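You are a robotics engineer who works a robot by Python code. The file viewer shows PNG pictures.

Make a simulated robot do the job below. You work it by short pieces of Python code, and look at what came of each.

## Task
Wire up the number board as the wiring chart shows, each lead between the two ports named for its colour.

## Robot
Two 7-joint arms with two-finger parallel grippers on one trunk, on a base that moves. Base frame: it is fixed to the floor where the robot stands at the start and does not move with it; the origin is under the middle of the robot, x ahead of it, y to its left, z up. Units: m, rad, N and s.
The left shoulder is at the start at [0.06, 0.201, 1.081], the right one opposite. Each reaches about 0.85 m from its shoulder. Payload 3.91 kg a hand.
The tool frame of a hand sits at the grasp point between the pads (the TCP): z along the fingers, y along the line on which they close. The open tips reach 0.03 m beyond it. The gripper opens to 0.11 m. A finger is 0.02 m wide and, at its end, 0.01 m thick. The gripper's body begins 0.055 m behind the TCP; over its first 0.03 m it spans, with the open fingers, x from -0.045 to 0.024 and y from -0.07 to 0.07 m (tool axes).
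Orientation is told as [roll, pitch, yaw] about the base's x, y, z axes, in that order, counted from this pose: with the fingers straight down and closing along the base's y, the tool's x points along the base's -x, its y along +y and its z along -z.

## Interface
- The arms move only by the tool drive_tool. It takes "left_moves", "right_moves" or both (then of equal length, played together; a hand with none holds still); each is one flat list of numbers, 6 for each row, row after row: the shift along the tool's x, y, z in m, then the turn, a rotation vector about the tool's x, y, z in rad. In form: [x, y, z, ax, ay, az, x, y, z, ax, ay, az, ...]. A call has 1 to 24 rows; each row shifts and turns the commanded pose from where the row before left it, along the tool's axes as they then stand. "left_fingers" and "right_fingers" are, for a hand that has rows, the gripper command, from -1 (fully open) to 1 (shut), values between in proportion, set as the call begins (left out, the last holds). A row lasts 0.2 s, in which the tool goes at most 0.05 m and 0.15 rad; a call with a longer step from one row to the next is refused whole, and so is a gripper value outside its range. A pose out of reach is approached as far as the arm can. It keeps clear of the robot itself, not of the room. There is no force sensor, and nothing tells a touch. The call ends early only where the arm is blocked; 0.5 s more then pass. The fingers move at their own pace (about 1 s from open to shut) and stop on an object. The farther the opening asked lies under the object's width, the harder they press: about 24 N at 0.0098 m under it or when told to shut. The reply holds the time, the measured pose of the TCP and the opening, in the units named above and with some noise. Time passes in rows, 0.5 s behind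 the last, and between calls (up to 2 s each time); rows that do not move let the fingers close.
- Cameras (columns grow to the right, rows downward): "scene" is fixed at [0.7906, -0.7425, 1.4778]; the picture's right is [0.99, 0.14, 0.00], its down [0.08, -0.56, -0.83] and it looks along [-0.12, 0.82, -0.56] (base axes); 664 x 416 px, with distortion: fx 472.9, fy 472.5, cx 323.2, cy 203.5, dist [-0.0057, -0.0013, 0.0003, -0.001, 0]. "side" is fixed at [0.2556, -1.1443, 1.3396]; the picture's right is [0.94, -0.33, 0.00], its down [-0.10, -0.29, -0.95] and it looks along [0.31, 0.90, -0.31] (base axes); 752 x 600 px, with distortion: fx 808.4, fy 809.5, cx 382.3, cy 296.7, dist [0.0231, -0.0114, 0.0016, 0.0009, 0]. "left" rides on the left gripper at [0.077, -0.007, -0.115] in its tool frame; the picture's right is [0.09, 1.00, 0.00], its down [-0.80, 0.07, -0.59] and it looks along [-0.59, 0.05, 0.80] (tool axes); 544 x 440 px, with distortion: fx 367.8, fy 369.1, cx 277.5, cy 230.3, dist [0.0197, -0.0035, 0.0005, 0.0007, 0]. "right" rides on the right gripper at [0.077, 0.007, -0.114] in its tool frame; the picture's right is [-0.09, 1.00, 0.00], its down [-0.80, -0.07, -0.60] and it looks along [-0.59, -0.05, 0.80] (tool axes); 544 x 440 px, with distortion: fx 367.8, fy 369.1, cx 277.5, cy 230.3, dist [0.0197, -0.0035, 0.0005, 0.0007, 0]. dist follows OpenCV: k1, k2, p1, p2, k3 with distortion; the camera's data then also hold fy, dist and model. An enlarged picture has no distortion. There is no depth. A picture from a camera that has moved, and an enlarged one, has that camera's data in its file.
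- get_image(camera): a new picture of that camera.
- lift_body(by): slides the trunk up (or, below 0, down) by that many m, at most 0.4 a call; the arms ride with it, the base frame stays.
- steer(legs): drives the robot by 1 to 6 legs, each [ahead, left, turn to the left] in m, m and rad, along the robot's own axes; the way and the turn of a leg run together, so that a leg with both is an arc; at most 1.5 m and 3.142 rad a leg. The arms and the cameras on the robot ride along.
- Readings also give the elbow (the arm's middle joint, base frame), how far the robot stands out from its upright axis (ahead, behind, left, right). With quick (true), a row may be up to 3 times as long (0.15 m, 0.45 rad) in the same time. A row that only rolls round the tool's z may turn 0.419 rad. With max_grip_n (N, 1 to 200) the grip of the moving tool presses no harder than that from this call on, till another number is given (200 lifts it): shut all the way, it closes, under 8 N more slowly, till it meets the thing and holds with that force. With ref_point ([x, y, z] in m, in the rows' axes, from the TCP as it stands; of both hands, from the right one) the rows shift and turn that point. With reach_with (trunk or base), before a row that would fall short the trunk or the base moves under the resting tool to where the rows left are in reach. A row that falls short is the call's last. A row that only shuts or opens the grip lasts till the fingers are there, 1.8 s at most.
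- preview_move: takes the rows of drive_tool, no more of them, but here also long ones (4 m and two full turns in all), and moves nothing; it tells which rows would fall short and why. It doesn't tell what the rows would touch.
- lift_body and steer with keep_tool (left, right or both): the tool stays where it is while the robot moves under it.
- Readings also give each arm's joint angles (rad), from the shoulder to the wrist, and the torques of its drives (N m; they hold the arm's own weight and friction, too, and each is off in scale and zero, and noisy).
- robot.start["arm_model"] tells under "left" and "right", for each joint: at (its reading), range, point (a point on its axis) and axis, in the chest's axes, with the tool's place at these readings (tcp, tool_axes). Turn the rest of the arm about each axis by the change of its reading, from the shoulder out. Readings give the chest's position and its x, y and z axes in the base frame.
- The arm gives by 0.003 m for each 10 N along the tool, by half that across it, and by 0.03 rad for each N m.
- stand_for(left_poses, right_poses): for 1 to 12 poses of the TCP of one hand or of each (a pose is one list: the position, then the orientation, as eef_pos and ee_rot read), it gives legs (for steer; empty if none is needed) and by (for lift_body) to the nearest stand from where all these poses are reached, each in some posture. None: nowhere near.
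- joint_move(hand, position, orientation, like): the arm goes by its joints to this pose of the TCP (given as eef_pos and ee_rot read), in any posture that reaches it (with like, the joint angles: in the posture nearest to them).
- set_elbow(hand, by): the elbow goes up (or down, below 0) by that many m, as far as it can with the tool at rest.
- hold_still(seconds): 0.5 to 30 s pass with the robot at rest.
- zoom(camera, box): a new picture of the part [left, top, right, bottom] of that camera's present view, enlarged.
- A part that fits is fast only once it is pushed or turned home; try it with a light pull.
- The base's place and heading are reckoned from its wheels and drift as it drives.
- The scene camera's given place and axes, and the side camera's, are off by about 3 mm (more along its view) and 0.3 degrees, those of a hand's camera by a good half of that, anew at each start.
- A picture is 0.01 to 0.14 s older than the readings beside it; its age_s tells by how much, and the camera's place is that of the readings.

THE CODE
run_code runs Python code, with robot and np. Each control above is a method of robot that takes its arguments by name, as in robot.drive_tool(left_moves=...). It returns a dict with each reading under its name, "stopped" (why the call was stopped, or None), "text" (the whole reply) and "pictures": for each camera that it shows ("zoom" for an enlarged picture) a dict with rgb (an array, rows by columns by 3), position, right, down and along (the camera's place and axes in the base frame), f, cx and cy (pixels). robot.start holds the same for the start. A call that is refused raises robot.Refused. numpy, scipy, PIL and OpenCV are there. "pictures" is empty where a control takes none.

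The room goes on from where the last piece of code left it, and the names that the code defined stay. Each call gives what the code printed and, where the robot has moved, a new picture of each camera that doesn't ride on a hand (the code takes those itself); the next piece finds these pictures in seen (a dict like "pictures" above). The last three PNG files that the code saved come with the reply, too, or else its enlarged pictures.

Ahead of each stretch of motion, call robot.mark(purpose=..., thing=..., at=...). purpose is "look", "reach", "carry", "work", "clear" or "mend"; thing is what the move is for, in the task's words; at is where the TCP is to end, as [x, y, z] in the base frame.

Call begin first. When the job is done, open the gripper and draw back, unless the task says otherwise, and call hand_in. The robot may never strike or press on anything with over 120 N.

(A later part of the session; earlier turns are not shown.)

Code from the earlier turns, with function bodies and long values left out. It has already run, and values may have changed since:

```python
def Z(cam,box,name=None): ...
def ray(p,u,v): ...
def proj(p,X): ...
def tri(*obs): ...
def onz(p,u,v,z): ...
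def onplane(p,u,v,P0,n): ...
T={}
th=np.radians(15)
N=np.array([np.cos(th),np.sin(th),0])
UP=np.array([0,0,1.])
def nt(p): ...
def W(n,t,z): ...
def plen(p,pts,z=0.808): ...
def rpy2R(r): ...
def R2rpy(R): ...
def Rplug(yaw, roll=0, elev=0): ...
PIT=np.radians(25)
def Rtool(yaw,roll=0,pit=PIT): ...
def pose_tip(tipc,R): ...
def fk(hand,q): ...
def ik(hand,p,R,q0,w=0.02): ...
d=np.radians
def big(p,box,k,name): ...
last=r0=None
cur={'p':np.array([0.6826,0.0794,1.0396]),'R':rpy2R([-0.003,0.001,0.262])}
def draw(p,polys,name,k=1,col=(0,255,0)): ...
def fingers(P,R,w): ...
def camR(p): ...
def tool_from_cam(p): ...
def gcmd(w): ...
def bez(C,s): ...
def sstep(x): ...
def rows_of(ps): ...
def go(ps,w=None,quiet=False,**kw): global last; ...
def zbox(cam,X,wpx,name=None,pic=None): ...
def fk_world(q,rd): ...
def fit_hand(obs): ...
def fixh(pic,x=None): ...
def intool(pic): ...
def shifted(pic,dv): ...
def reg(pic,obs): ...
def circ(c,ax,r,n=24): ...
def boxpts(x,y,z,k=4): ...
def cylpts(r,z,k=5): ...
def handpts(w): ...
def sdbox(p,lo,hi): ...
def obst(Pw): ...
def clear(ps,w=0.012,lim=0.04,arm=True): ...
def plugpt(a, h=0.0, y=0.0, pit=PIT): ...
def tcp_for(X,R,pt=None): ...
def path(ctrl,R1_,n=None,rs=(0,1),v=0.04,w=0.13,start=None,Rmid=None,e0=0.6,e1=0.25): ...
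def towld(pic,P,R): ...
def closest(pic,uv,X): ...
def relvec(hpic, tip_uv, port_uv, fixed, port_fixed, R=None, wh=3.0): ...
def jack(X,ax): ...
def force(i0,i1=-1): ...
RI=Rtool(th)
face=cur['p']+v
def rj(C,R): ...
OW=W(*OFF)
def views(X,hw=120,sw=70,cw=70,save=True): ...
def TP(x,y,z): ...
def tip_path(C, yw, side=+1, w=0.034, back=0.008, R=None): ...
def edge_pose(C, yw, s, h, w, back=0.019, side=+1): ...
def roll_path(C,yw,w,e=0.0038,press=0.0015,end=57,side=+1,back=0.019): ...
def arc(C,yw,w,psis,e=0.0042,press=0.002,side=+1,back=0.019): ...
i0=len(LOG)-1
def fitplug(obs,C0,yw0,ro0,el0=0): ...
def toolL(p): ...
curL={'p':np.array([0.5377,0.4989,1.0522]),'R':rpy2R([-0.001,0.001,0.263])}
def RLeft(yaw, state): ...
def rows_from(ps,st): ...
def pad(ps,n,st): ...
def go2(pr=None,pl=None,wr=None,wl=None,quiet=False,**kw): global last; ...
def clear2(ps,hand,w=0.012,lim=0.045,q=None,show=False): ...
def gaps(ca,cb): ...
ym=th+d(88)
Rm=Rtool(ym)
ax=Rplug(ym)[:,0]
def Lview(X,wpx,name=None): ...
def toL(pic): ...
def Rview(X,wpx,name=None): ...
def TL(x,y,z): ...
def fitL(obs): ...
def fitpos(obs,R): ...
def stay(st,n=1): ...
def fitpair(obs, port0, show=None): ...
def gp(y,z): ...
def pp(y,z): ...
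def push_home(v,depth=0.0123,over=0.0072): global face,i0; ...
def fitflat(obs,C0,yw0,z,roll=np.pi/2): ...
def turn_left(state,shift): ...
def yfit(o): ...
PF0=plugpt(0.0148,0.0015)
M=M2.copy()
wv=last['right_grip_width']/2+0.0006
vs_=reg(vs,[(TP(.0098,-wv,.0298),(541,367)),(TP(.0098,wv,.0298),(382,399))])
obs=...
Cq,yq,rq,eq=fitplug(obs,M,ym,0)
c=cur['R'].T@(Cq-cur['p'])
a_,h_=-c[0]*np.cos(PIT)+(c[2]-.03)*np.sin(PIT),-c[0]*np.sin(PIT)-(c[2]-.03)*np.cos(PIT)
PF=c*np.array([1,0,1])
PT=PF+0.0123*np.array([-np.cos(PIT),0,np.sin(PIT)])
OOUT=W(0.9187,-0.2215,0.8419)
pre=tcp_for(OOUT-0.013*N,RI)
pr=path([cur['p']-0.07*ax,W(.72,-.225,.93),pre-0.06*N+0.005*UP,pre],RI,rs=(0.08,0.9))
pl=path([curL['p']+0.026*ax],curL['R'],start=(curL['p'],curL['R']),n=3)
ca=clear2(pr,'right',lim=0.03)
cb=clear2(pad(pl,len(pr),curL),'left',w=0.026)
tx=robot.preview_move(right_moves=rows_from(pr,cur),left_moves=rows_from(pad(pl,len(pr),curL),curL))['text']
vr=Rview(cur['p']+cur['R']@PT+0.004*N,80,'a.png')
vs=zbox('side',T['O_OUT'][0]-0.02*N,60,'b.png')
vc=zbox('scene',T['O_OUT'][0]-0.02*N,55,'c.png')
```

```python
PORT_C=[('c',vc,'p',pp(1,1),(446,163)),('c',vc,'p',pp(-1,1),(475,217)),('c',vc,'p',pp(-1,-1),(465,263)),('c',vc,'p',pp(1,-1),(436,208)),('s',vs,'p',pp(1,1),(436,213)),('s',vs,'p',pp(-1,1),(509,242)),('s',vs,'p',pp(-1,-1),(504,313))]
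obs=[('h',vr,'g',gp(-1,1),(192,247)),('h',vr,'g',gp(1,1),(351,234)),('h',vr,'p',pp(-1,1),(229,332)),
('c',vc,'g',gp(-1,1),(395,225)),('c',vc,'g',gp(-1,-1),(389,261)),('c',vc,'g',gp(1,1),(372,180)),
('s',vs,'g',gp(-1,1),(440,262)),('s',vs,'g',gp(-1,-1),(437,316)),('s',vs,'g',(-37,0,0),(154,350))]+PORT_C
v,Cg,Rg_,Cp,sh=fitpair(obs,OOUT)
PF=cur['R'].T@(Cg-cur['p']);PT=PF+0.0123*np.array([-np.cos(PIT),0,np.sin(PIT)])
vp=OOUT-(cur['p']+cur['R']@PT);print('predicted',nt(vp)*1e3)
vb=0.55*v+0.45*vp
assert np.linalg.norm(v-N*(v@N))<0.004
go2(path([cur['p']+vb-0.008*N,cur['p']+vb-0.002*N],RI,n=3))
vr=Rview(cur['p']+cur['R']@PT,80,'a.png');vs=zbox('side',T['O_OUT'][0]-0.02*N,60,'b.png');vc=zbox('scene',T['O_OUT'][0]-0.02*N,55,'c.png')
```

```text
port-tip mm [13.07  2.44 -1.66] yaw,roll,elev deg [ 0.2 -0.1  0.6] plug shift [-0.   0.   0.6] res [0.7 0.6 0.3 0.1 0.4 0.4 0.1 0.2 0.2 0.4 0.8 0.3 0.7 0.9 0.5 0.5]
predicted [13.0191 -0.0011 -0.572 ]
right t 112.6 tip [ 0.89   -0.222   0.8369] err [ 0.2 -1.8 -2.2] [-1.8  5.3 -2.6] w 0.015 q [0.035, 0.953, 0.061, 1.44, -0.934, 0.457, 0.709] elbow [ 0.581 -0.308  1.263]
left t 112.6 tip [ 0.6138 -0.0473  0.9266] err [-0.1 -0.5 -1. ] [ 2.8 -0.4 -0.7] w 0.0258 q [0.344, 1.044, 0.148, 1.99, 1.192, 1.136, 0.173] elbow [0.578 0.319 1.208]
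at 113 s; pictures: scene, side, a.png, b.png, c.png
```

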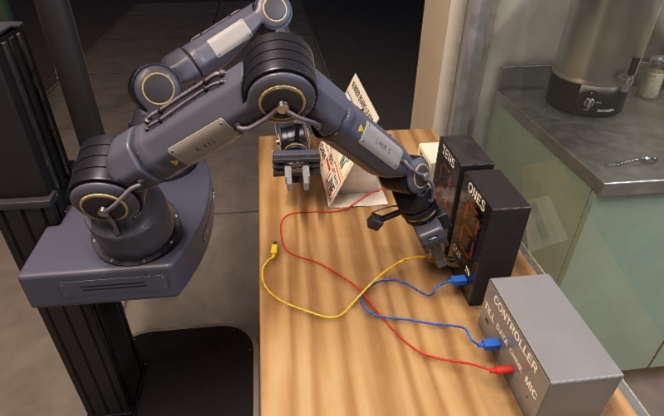

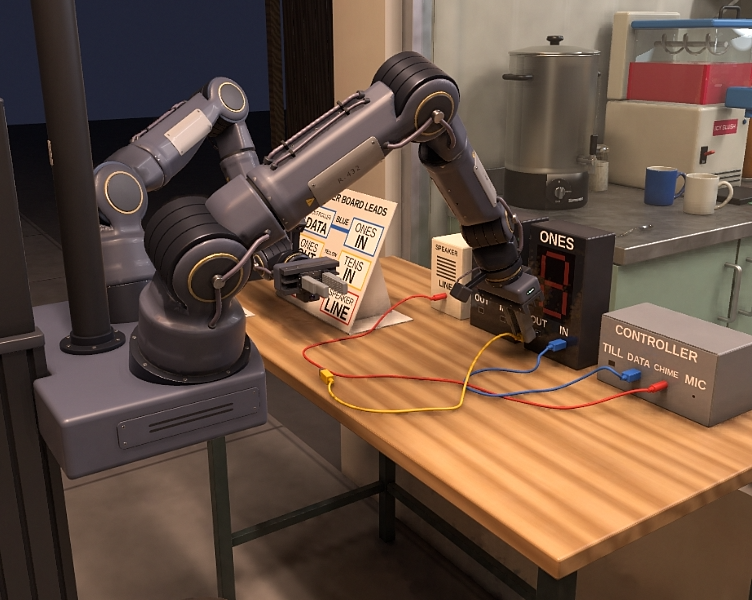

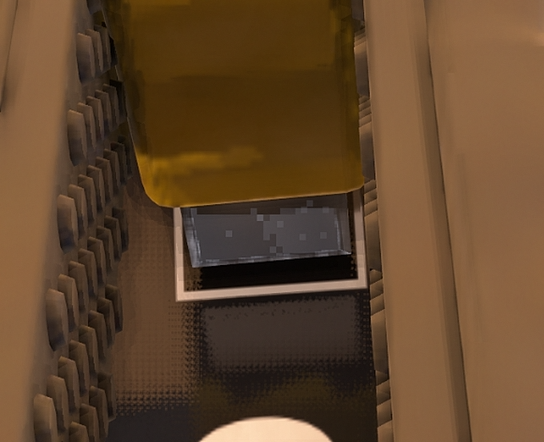

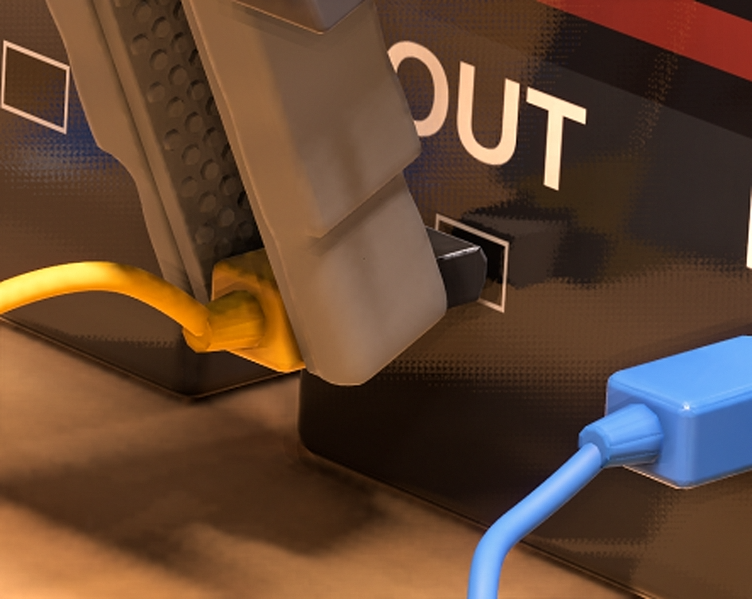

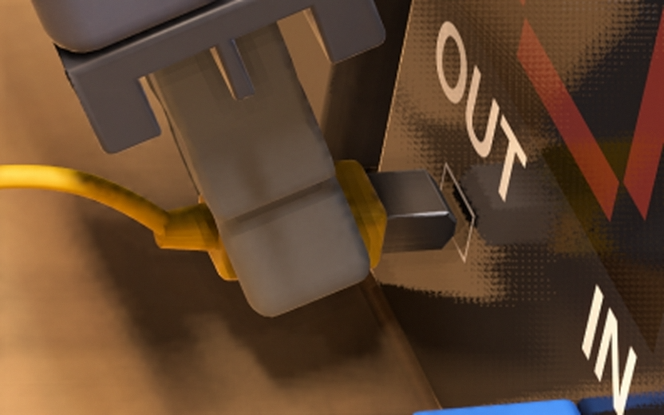

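```python
obs=[('h',vr,'g',gp(-1,1),(192,267)),('h',vr,'g',gp(1,1),(351,254)),('h',vr,'p',pp(-1,1),(176,302)),('h',vr,'p',pp(1,1),(367,287)),
('c',vc,'g',gp(-1,1),(448,212)),('c',vc,'g',gp(-1,-1),(442,248)),('c',vc,'g',gp(1,1),(425,169)),
('s',vs,'g',gp(-1,1),(482,247)),('s',vs,'g',gp(-1,-1),(479,300)),('s',vs,'g',(-37,0,0),(198,333))]+PORT_C
v,Cg,Rg_,Cp,sh=fitpair(obs,OOUT)
assert np.linalg.norm(v-N*(v@N))<0.001
robot.mark(purpose='work',thing='yellow lead, plug into ONES OUT',at=list(cur['p']+v+0.0123*N))
push_home(v)
vr=Rview(cur['p']+cur['R']@PT,80,'a.png');vs=zbox('side',T['O_OUT'][0]-0.02*N,60);vc=zbox('scene',T['O_OUT'][0]-0.02*N,55)
draw(shifted(vs,sh['s']),rj(Cp,Rplug(th)),'b.png');draw(shifted(vc,sh['c']),rj(Cp,Rplug(th))[:6],'c.png')
```

```text
port-tip mm [ 2.6  -0.36 -0.7 ] yaw,roll,elev deg [ 0.3 -0.2  0.3] plug shift [-0.8  0.   0.6] res [0.6 0.6 1.4 1.4 0.8 0.8 0.  0.4 0.6 0.5 0.6 1.  0.5 0.4 1.2 0.2 0.7]
F [ 2.5  0.2 -1.6]
right t 114.7 tip [ 0.9056 -0.2223  0.8381] err [-5.9 -1.7 -0.2] [-1.8 19.3 -2.6] w 0.015 q [0.059, 0.995, 0.106, 1.346, -0.894, 0.525, 0.634] elbow [ 0.584 -0.313  1.249]
left t 114.7 tip [ 0.6117 -0.0469  0.9289] err [-2.1 -0.1  1.2] [ 1.6 -0.9 -4.7] w 0.0258 q [0.344, 1.044, 0.148, 1.99, 1.192, 1.136, 0.175] elbow [0.578 0.319 1.208]
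F [17.9 -0.5 -3.4]
at 115 s; pictures: scene, side, a.png, b.png, c.png
```

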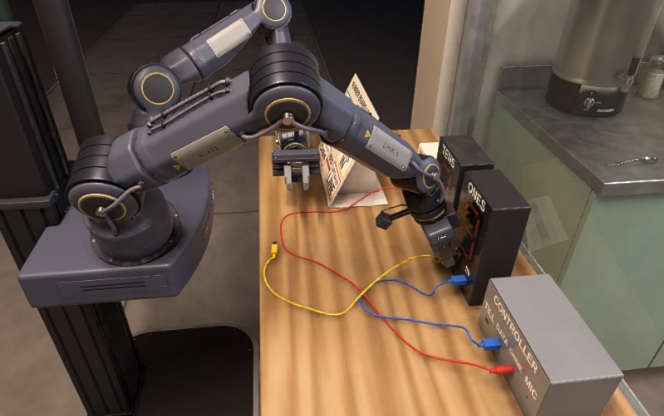

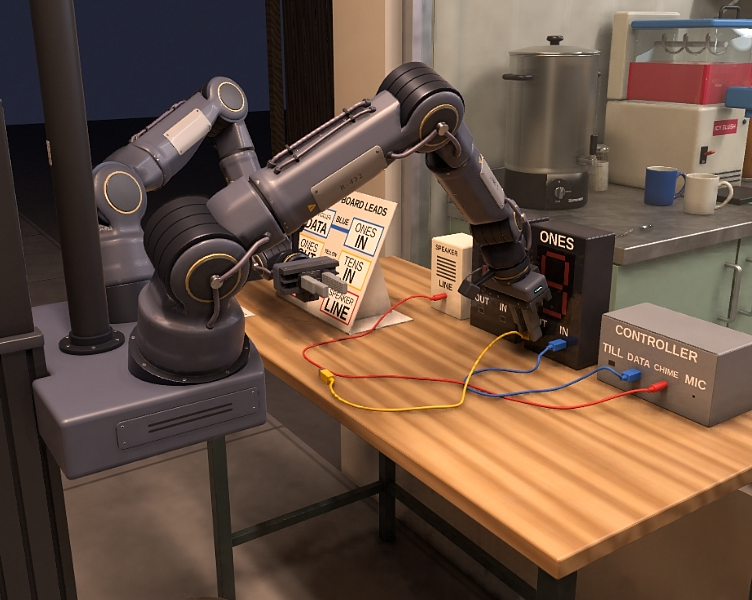

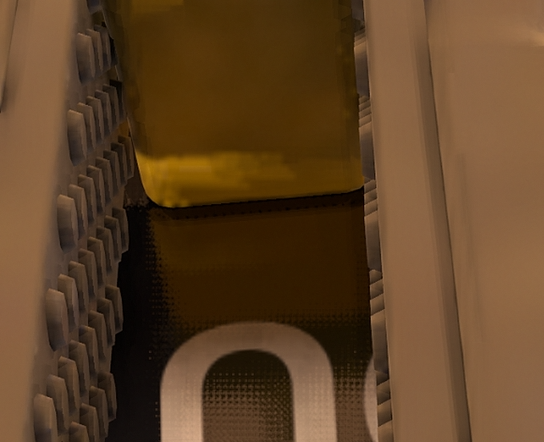

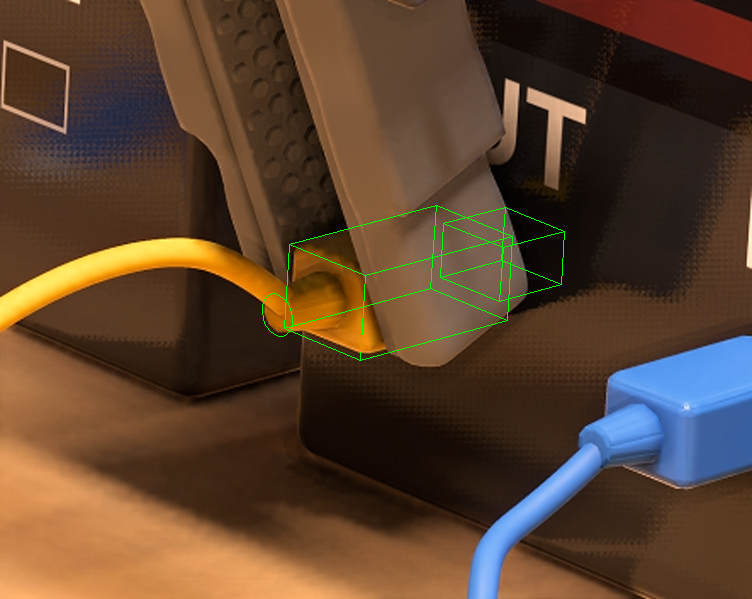

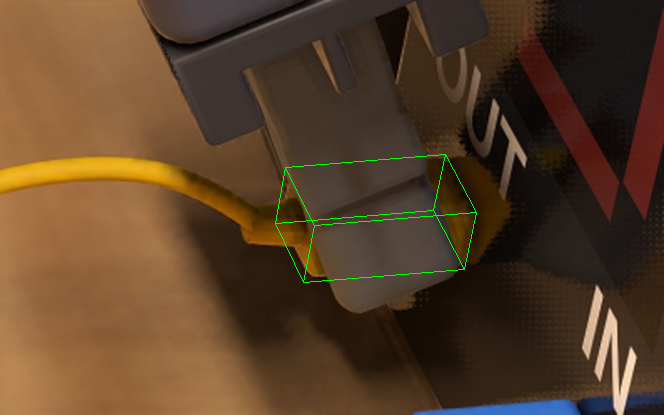

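```python
go2(path([face+0.0098*N],RI,n=3));print(force(i0))
vc=zbox('scene',T['O_OUT'][0]-0.02*N,55);draw(shifted(vc,sh['c']),rj(Cp,Rplug(th))[:6],'a.png')
print('O_OUT cmd',nt(face+RI@PT))
sy=Z('side',[298,354,358,402],'b.png');cy=Z('scene',[245,230,305,268],'c.png')
```

```text
right t 115.6 tip [ 0.9028 -0.2213  0.8362] err [ 0.5 -0.8 -2.3] [ 0.9  1.3 -1.4] w 0.015 q [0.051, 0.984, 0.084, 1.374, -0.911, 0.487, 0.661] elbow [ 0.582 -0.308  1.25 ]
left t 115.6 tip [ 0.6145 -0.0478  0.9273] err [ 0.6 -1.  -0.3] [ 1.8 -0.2  0.3] w 0.0258 q [0.344, 1.044, 0.148, 1.99, 1.192, 1.136, 0.173] elbow [0.578 0.319 1.208]
[-4.7 -0.5  1.9]
O_OUT cmd [ 0.9193 -0.2205  0.8406]
at 116 s; pictures: scene, side, a.png, b.png, c.png
```

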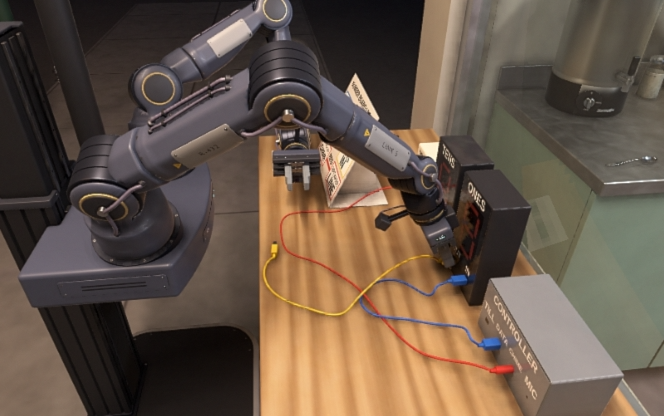

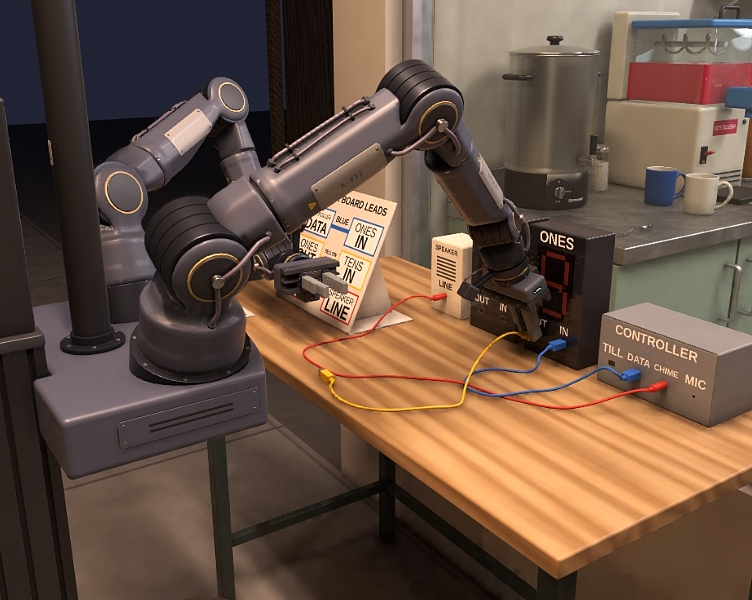

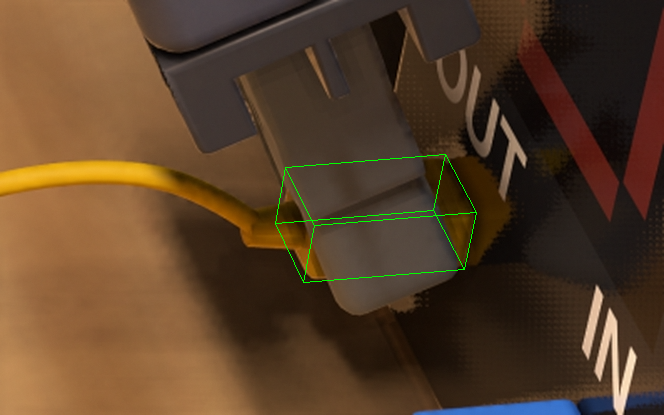

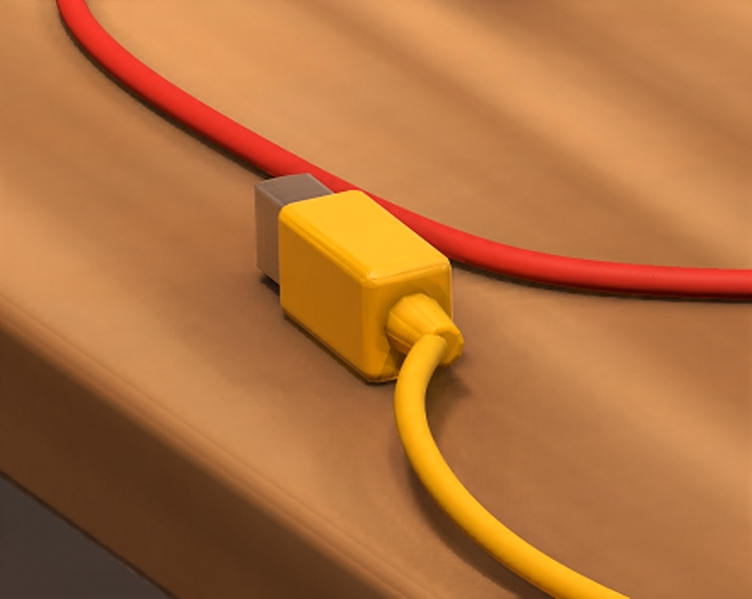

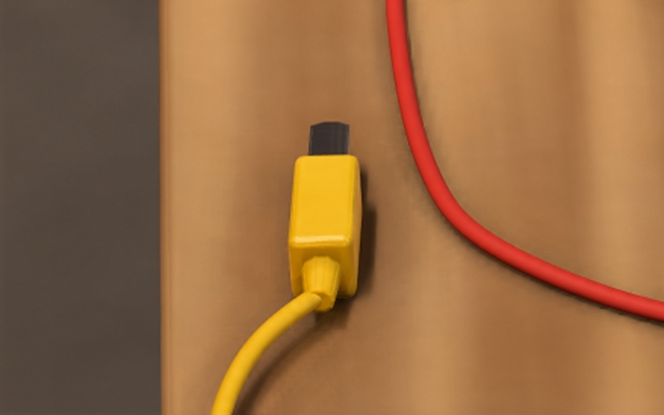

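```python
Cf,yw,ro,el=fitplug([(sy,(-37,0,0),(445,343)),(cy,(-37,0,0),(319,299)),(sy,(-27.6,7.1,-5.9),(370,281)),(sy,(-27.6,7.1,5.9),(449,261)),(cy,(-27.6,7.1,-5.9),(291,244)),(cy,(-27.6,7.1,5.9),(352,244)),(sy,(11.1,5.75,-4),(255,186)),(sy,(11.1,5.75,4),(310,174)),(cy,(11.1,5.75,-4),(310,125)),(cy,(11.1,5.75,4),(349,124))],W(.56,-.1,.812),th+d(84),np.pi/2)
C=Cf+W(-0.0059,0.0016,-0.002);C[2]=0.8099
Rp=Rplug(yw);Ry=Rtool(yw);Pg=C-Ry@PF0
p1=path([cur['p']-0.07*RI[:,2],W(.62,-.24,.94),Pg-0.12*Ry[:,2],Pg],Ry,rs=(0.13,0.8),e0=0.35,e1=0.12)
print(len(p1));ca=clear2(p1,'right',w=0.028,lim=0.06);cb=clear2(stay(curL),'left',w=0.026);print(gaps(ca,cb*len(ca)));print([nt(p+0.03*R[:,2]).round(3) for p,R in p1[-5:]])
assert min(gaps(ca,cb*len(ca)))>0.04
robot.mark(purpose='clear',thing='yellow lead, plug in ONES OUT',at=list(cur['p']))
go2(stay(cur),wr=0.028,quiet=True)
robot.mark(purpose='reach',thing='yellow lead, plug for TENS IN',at=list(Pg))
go2(p1)
V=views(C-0.012*Rp[:,0],130,55,60)
```

```text
C [ 0.5598 -0.1018  0.8121] yaw 85.5 roll 90.1 elev -0.2 res [1.17 0.44 0.65 1.16 1.1  1.45 0.71 0.74 0.7  0.65]
18
right {('finger', 'tens'): (0.0368, 0), ('finger', 'ones'): (0.0176, 0), ('finger', 'table'): (0.0022, 17), ('body', 'tens'): (0.0381, 0), ('body', 'ones'): (0.0218, 0), ('body', 'chest'): (0.0464, 16), ('wrist', 'ones'): (0.0454, 0)} q end [ 0.18  0.75  0.2   2.35 -1.29  0.05 -0.25] max step 0.18 elbow [ 0.53 -0.36  1.3 ]
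left {} q end [0.35 1.04 0.15 1.99 1.19 1.14 0.18] max step 0.0 elbow [0.58 0.32 1.21]
[0.167, 0.16, 0.165, 0.158, 0.148, 0.144, 0.138, 0.133, 0.134, 0.132, 0.127, 0.123, 0.118, 0.111, 0.091, 0.078, 0.071, 0.069]
[array([ 0.572, -0.157,  0.873]), array([ 0.558, -0.139,  0.851]), array([ 0.553, -0.126,  0.831]), array([ 0.553, -0.119,  0.816]), array([ 0.553, -0.115,  0.808])]
right t 120.9 tip [ 0.5547 -0.1151  0.8074] err [ 1.9 -0.2 -1. ] [-1.3  0.1 -4.9] w 0.0279 q [0.188, 0.759, 0.194, 2.351, -1.398, 0.049, -0.145] elbow [ 0.529 -0.357  1.294]
left t 120.9 tip [ 0.6121 -0.0468  0.9279] err [-1.8 -0.   0.3] [ 2.8 -0.4  0.3] w 0.0258 q [0.344, 1.044, 0.148, 1.991, 1.192, 1.136, 0.175] elbow [0.578 0.319 1.208]
at 121 s; pictures: scene, side, a.png, b.png, c.png
```

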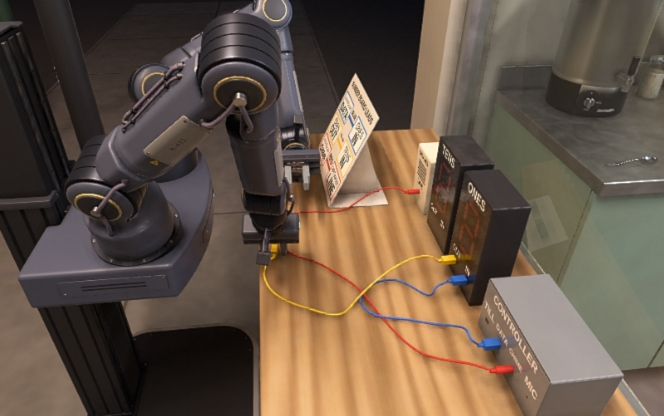

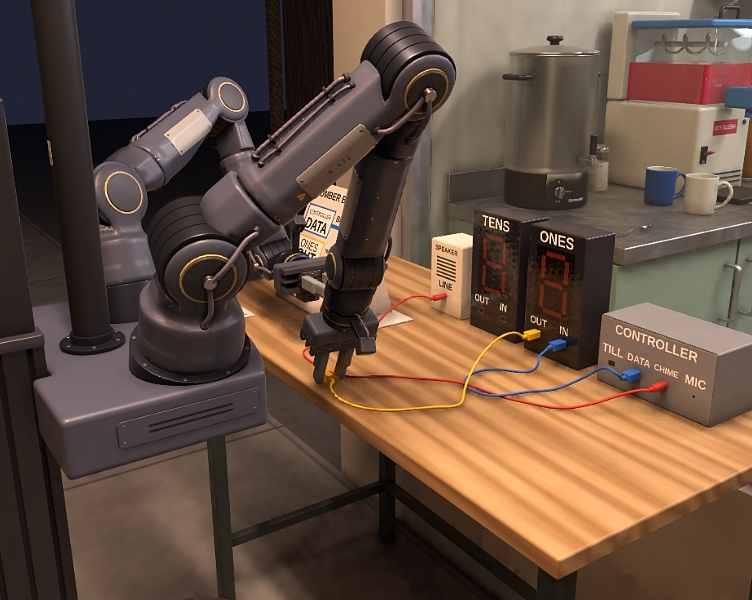

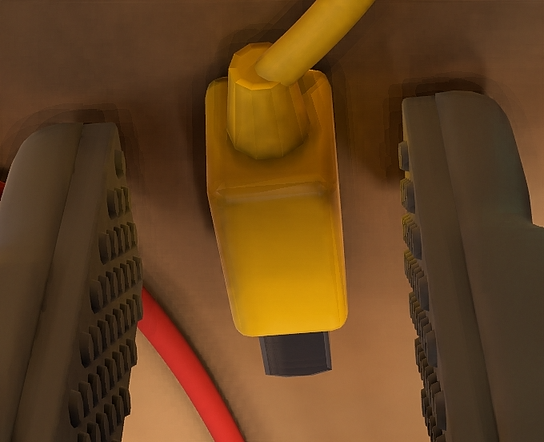

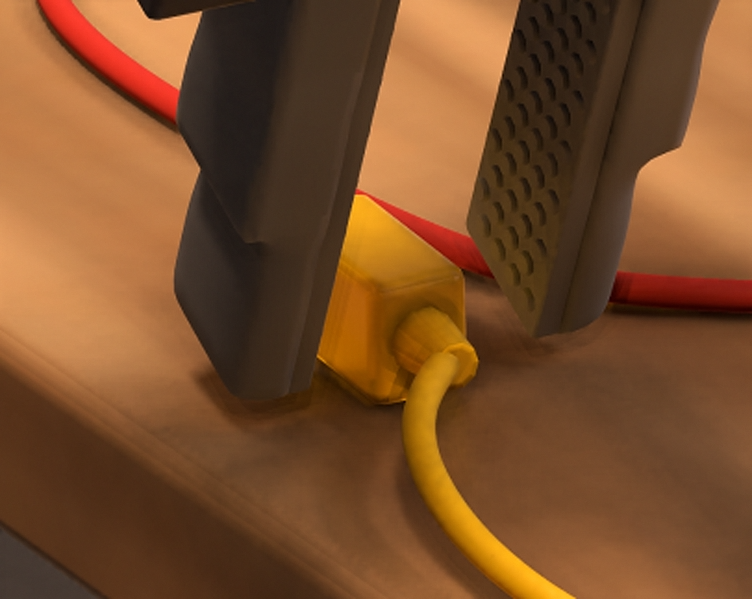

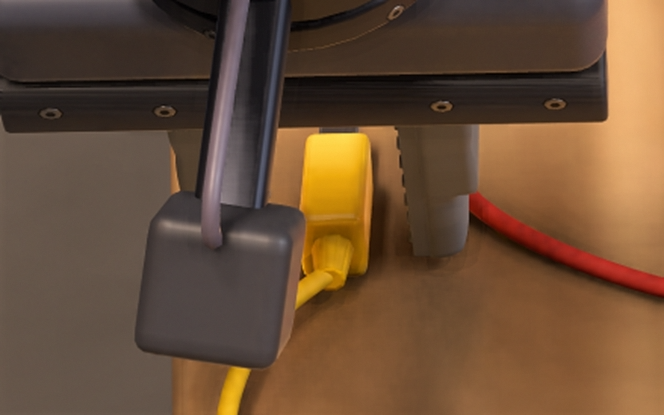

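```python
go2(stay(cur),wr=0)
assert 0.011<last['right_grip_width']<0.0135
PF=PF0.copy();Pm=M-Rm@PF
pr=path([cur['p']+0.06*UP,Pm-0.03*ax-0.005*UP,Pm],Rm,n=8)
ca=clear2(pr,'right');print(gaps(ca,cb*len(ca)));tx=robot.preview_move(right_moves=rows_from(pr,cur))['text'];print(tx);assert 'every row' in tx
robot.mark(purpose='carry',thing='yellow lead, plug to the left hand for a quarter turn',at=list(Pm))
go2(pr)
vl=Lview(M+0.015*ax,130,'a.png');vr=Rview(M+0.0*ax,130,'b.png');vs=zbox('side',M+0.012*ax-OW,70,'c.png')
```

```text
right t 121.7 tip [ 0.5549 -0.1149  0.8072] err [ 2.2  0.1 -1.2] [-1.2  1.9 -4.1] w 0.0119 q [0.194, 0.763, 0.202, 2.349, -1.395, 0.056, -0.15] elbow [ 0.529 -0.362  1.295]
left t 121.7 tip [ 0.612  -0.0468  0.9279] err [-1.8 -0.   0.3] [ 4.8 -0.7 -1.7] w 0.0258 q [0.344, 1.044, 0.148, 1.991, 1.192, 1.136, 0.175] elbow [0.578 0.319 1.208]
right {('finger', 'table'): (0.0179, 0)} q end [ 0.55  0.65  0.94  2.14 -0.73  0.68 -0.67] max step 0.22 elbow [ 0.48 -0.43  1.3 ]
[0.067, 0.066, 0.069, 0.068, 0.059, 0.052, 0.042, 0.034]
every row is in reach
right t 123.8 tip [ 0.6119 -0.0923  0.9284] err [ 2.4 -2.6 -0.1] [ 1.7  1.7 -6.8] w 0.0119 q [0.564, 0.665, 0.949, 2.138, -0.757, 0.681, -0.648] elbow [ 0.476 -0.43   1.293]
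left t 123.8 tip [ 0.612  -0.0469  0.9278] err [-1.9 -0.1  0.2] [ 2.8 -0.3 -1.7] w 0.0258 q [0.346, 1.047, 0.147, 1.988, 1.19, 1.136, 0.171] elbow [0.576 0.317 1.207]
at 124 s; pictures: scene, side, a.png, b.png, c.png
```

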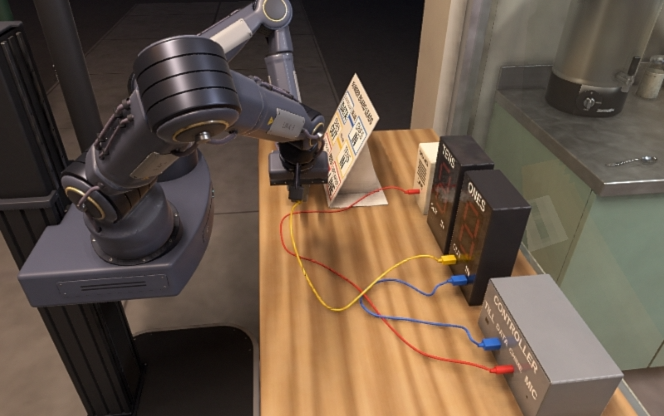

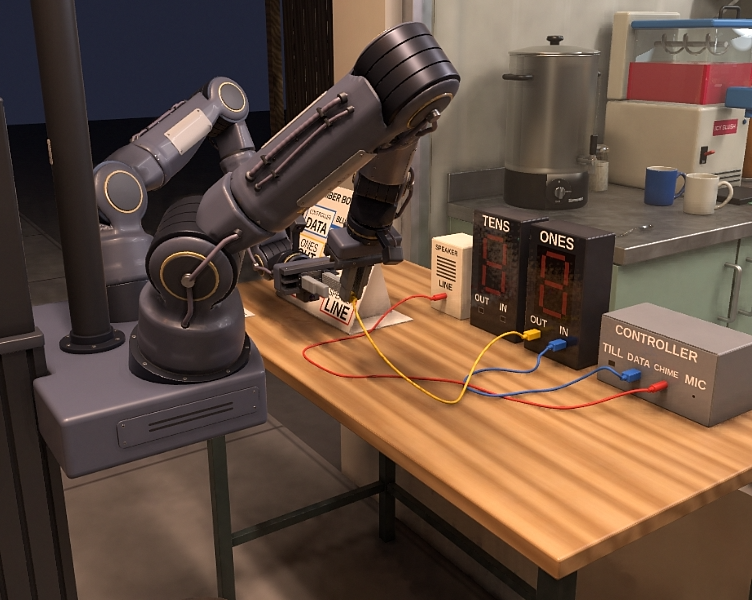

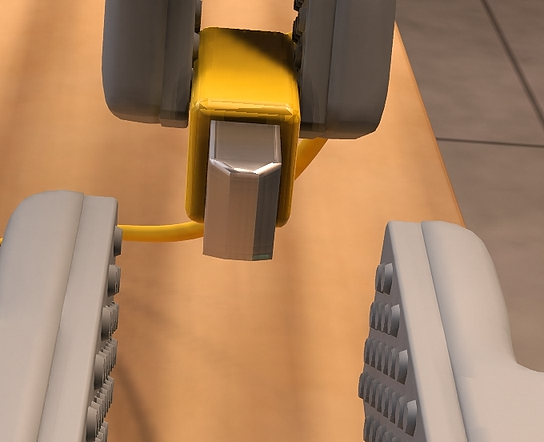

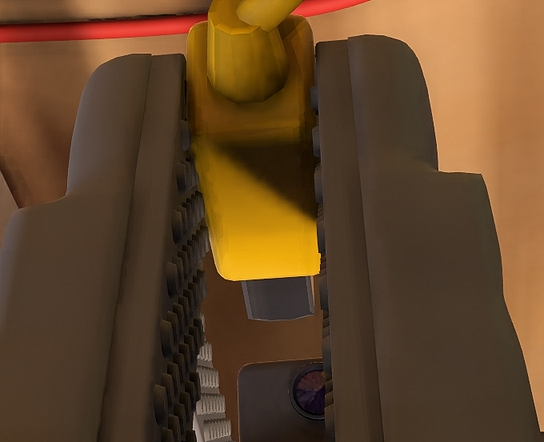

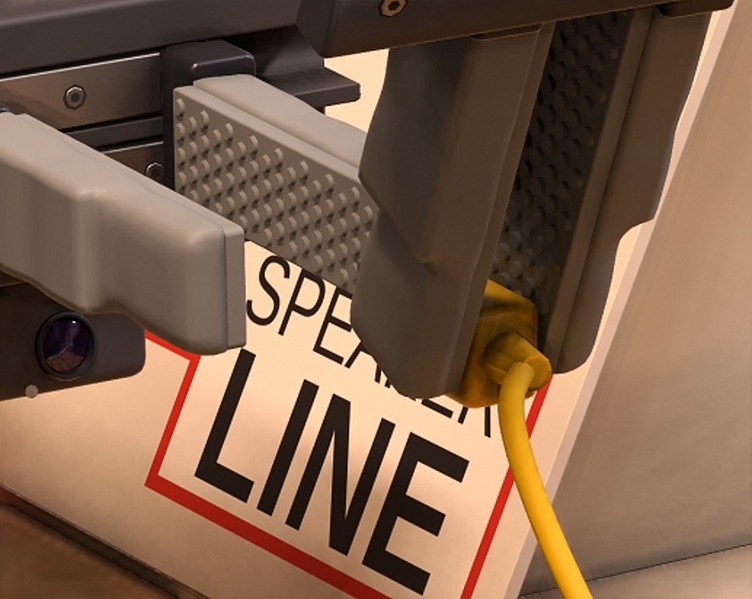

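```python
wl=last['left_grip_width']/2+0.0006
sl_=reg(vs,[(TL(.0098,wl,.0298),(244,228)),(TL(-.0098,wl,.0298),(246,347))]);print(nt(sl_['position']-vs['position']))
Rq=Rplug(ym,np.pi/2)
CL=fitpos([(vl,(11.1,5.75,4),(210,162)),(vl,(11.1,5.75,-4),(281,166)),(vl,(11.1,-5.75,4),(203,254)),(vl,(11.1,-5.75,-4),(272,259)),(sl_,(-37,0,0),(533,373)),(sl_,(-37,0,0),(533,373))],Rq)
c=curL['R'].T@(CL-curL['p']);print((c*1e3).round(1),nt(CL),nt(M))
assert abs(c[0])<0.004 and abs(c[1])<0.003 and abs(c[2]-0.058)<0.004
tgt=curL['p']+curL['R']@(c-np.array([0,0,0.0324]))
robot.mark(purpose='reach',thing='yellow lead, metal tip of the plug',at=list(tgt))
go2(pl=path([tgt],curL['R'],start=(curL['p'],curL['R']),n=3),quiet=True)
go2(pl=stay(curL),wl=0)
vl=Lview(M+0.005*ax,130,'a.png');vs=zbox('side',M+0.005*ax-OW,70,'c.png')
```

```text
[-0.004   0.0008 -0.0041]
res mm [0.29, 0.1, 0.17, 0.14, 0.16, 0.16]
[ 1.4 -0.4 58.3] [ 0.6133 -0.0751  0.9291] [ 0.61  -0.075  0.93 ]
right t 125.6 tip [ 0.612  -0.0926  0.9286] err [ 2.4 -2.9  0.1] [ 1.7 -0.1 -7.7] w 0.0119 q [0.565, 0.665, 0.951, 2.138, -0.756, 0.682, -0.649] elbow [ 0.478 -0.43   1.293]
left t 125.6 tip [ 0.6124 -0.0725  0.9291] err [-0.9  0.2  0.1] [ 1.8  0.2 -3.7] w 0.007 q [0.307, 1.075, 0.187, 1.993, 1.25, 1.086, 0.148] elbow [0.585 0.308 1.203]
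at 126 s; pictures: scene, side, a.png, c.png
```

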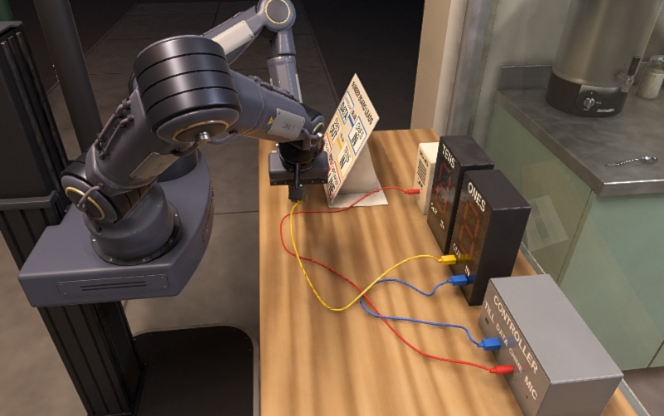

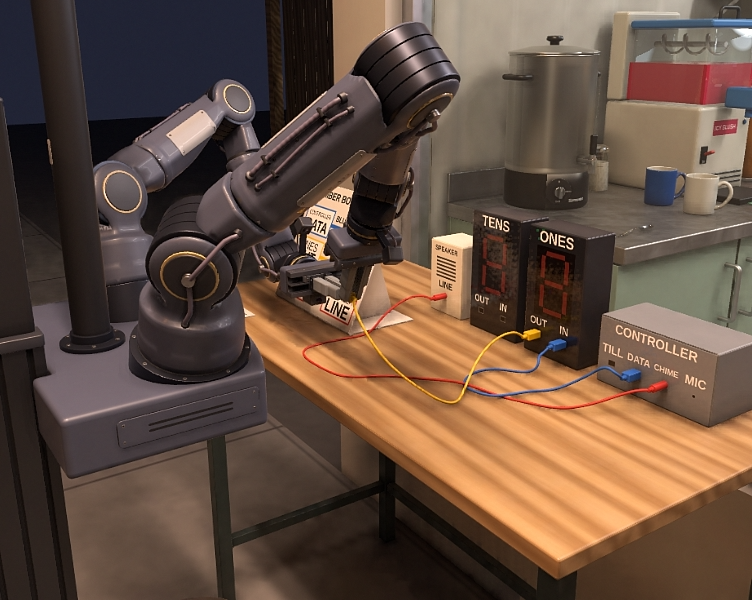

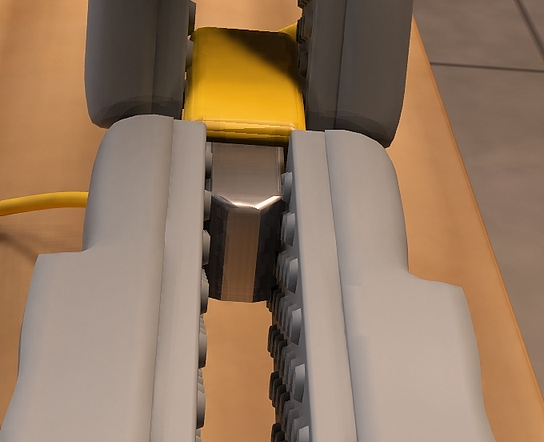

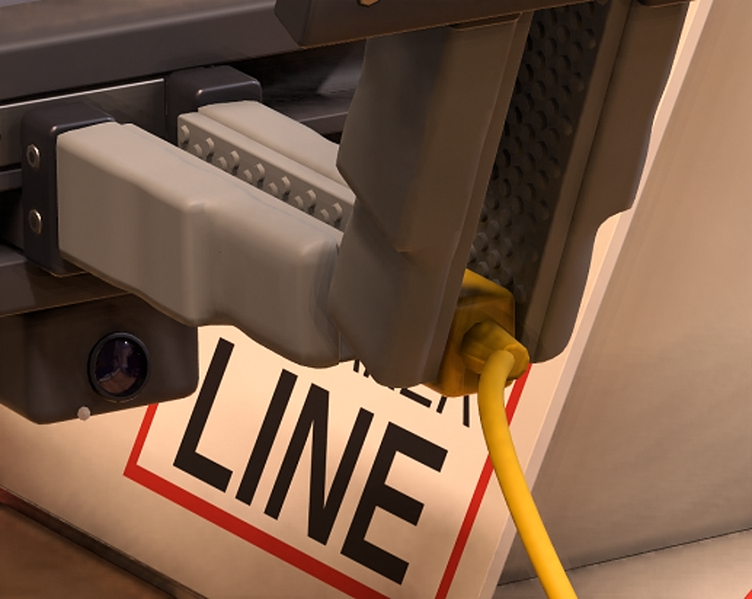

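```python
robot.mark(purpose='work',thing='yellow lead, turn the plug a quarter to suit the port',at=list(curL['p']))
turn_left(0,-0.001*UP)
vl=Lview(M+0.005*ax,130,'a.png');vr=Rview(M-0.01*ax,130,'b.png');vs=zbox('side',M+0.005*ax-OW,70,'c.png')
```

```text
right t 127.9 tip [ 0.6119 -0.0925  0.928 ] err [ 2.5 -2.7  0.5] [-0.2  3.6 -4. ] w 0.0273 q [0.565, 0.667, 0.951, 2.136, -0.756, 0.684, -0.654] elbow [ 0.479 -0.431  1.293]
left t 127.9 tip [ 0.6129 -0.0721  0.9286] err [-0.5  0.6 -0.4] [ 4.8 -0.2  0.1] w 0.007 q [0.471, 1.115, 0.372, 1.995, 1.124, 0.932, -1.354] elbow [0.573 0.351 1.175]
at 128 s; pictures: scene, side, a.png, b.png, c.png
```

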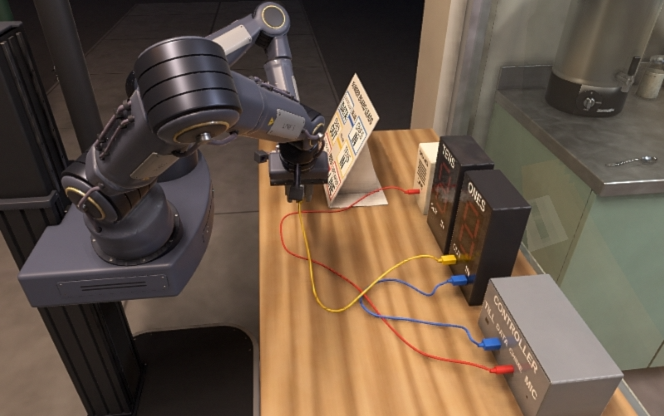

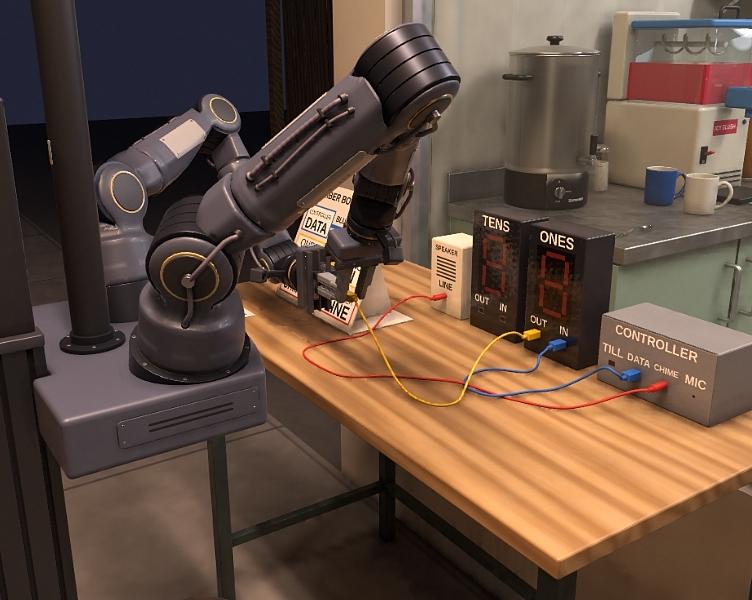

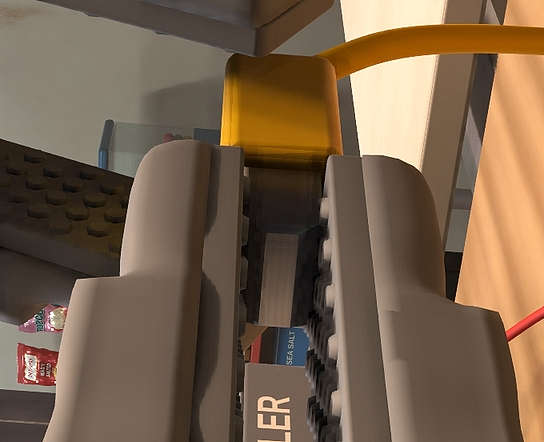

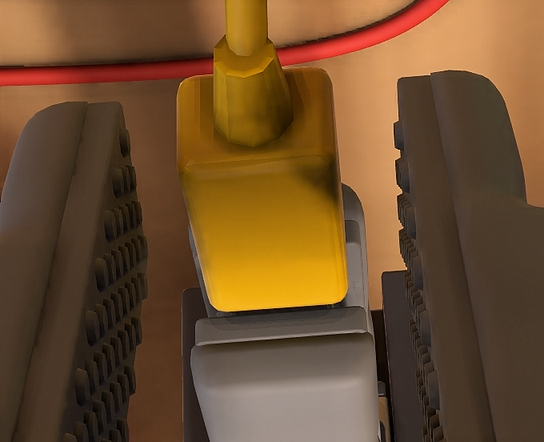

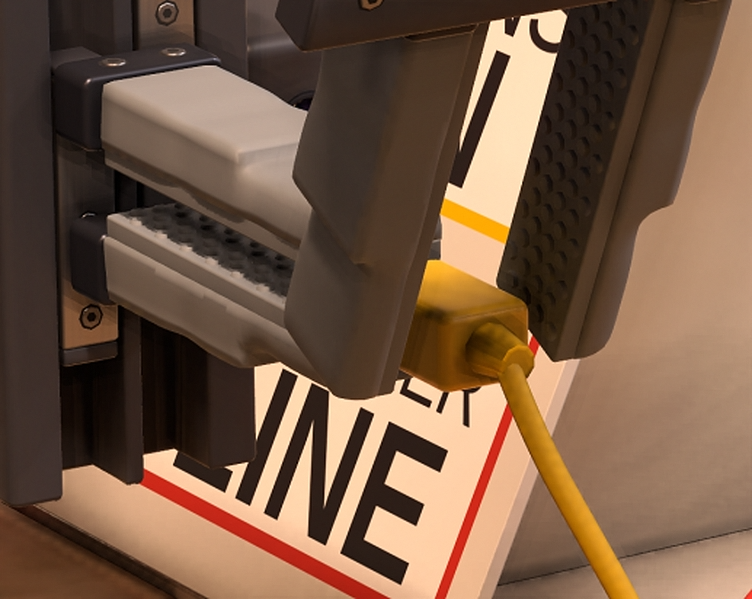

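```python
wv=last['right_grip_width']/2+0.0006
vs_=reg(vs,[(TP(.0098,-wv,.0298),(552,361)),(TP(.0098,wv,.0298),(393,392))]);print(nt(vs_['position']-vs['position']))
obs=[(vr,(-37,0,0),(245,56)),(vr,(-27.6,-7.1,5.9),(179,171)),(vr,(-27.6,7.1,5.9),(337,157)),(vr,(-.4,-7.1,5.9),(211,310)),(vr,(-.4,7.1,5.9),(346,299)),(vr,(-27.6,-7.1,-5.9),(179,83)),(vr,(-27.6,7.1,-5.9),(330,70)),(vs_,(-37,0,0),(518,363)),(vs_,(-27.6,7.1,-5.9),(446,390))]
Cq,yq,rq,eq=fitplug(obs,M,ym,0);c=cur['R'].T@(Cq-cur['p'])
a_,h_=-c[0]*np.cos(PIT)+(c[2]-.03)*np.sin(PIT),-c[0]*np.sin(PIT)-(c[2]-.03)*np.cos(PIT);print(c,'a,h',a_,h_)
assert 0.0125<a_<0.0175 and h_>0 and abs(c[1])<0.002
robot.mark(purpose='reach',thing='yellow lead, plug for TENS IN',at=list(cur['p']))
go2(pr=stay(cur),wr=0,quiet=True);print(last['right_grip_width'])
assert 0.0135<last['right_grip_width']<0.0165
robot.mark(purpose='clear',thing='yellow lead, metal tip of the plug',at=list(curL['p']))
go2(pl=stay(curL),wl=0.026,quiet=True)
PF=c*np.array([1,0,1]);PT=PF+0.0123*np.array([-np.cos(PIT),0,np.sin(PIT)])
TIN=W(0.9191,-0.1305,0.8413);pre=tcp_for(TIN-0.013*N,RI)
pr=path([cur['p']-0.05*ax,W(.72,-.145,.93),pre-0.06*N+0.005*UP,pre],RI,rs=(0.08,0.9))
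pl=path([curL['p']+0.05*ax,W(.575,.10,1.0)],curL['R'],start=(curL['p'],curL['R']),n=8)
print(len(pr));ca=clear2(pr,'right',lim=0.03);cb=clear2(pad(pl,len(pr),curL),'left',w=0.11);print(gaps(ca,cb))
tx=robot.preview_move(right_moves=rows_from(pr,cur),left_moves=rows_from(pad(pl,len(pr),curL),curL))['text'];print(tx)
assert 'every row' in tx and min(gaps(ca,cb)[1:])>0.025
robot.mark(purpose='carry',thing='yellow lead, plug to TENS IN',at=list(pre))
go2(pr,pl,wl=0.11)
vr=Rview(cur['p']+cur['R']@PT+0.004*N,80,'a.png');vs=zbox('side',T['T_IN'][0]-0.02*N,60,'b.png');vc=zbox('scene',T['T_IN'][0]-0.02*N,55,'c.png')
```

```text
[-0.0072  0.0028 -0.0044]
C [ 0.6104 -0.0743  0.9288] yaw 87.8 roll -0.6 elev -1.3 res [0.11 0.52 0.7  0.64 0.56 0.8  1.   0.67 0.13]
[-0.0146 -0.0004  0.0354] a,h 0.01547691796067778 0.0013027419257482043
0.0148
15
right {('finger', 'tens'): (0.0299, 14)} q end [-0.17  1.01  0.01  1.44 -0.99  0.49  0.95] max step 0.19 elbow [ 0.58 -0.25  1.27]
left {('cam', 'chest'): (0.0335, 14)} q end [ 0.71  0.7   0.24  2.11  0.86  1.31 -1.17] max step 0.07 elbow [0.47 0.39 1.28]
[0.057, 0.08, 0.105, 0.125, 0.146, 0.17, 0.185, 0.198, 0.202, 0.203, 0.207, 0.203, 0.197, 0.202, 0.209]
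every row is in reach
right t 133.6 tip [ 0.8792 -0.1329  0.8393] err [ 1.  -2.3 -0.7] [-3.6  4.3 -0.5] w 0.0148 q [-0.171, 1.018, 0.007, 1.435, -0.97, 0.487, 0.925] elbow [ 0.585 -0.249  1.267]
left t 133.6 tip [0.5726 0.0686 1.0014] err [-1.1 -1.5  1.5] [ 2.8 -1.1 -5.9] w 0.11 q [0.7, 0.691, 0.232, 2.114, 0.864, 1.309, -1.169] elbow [0.469 0.388 1.279]
at 134 s; pictures: scene, side, a.png, b.png, c.png
```

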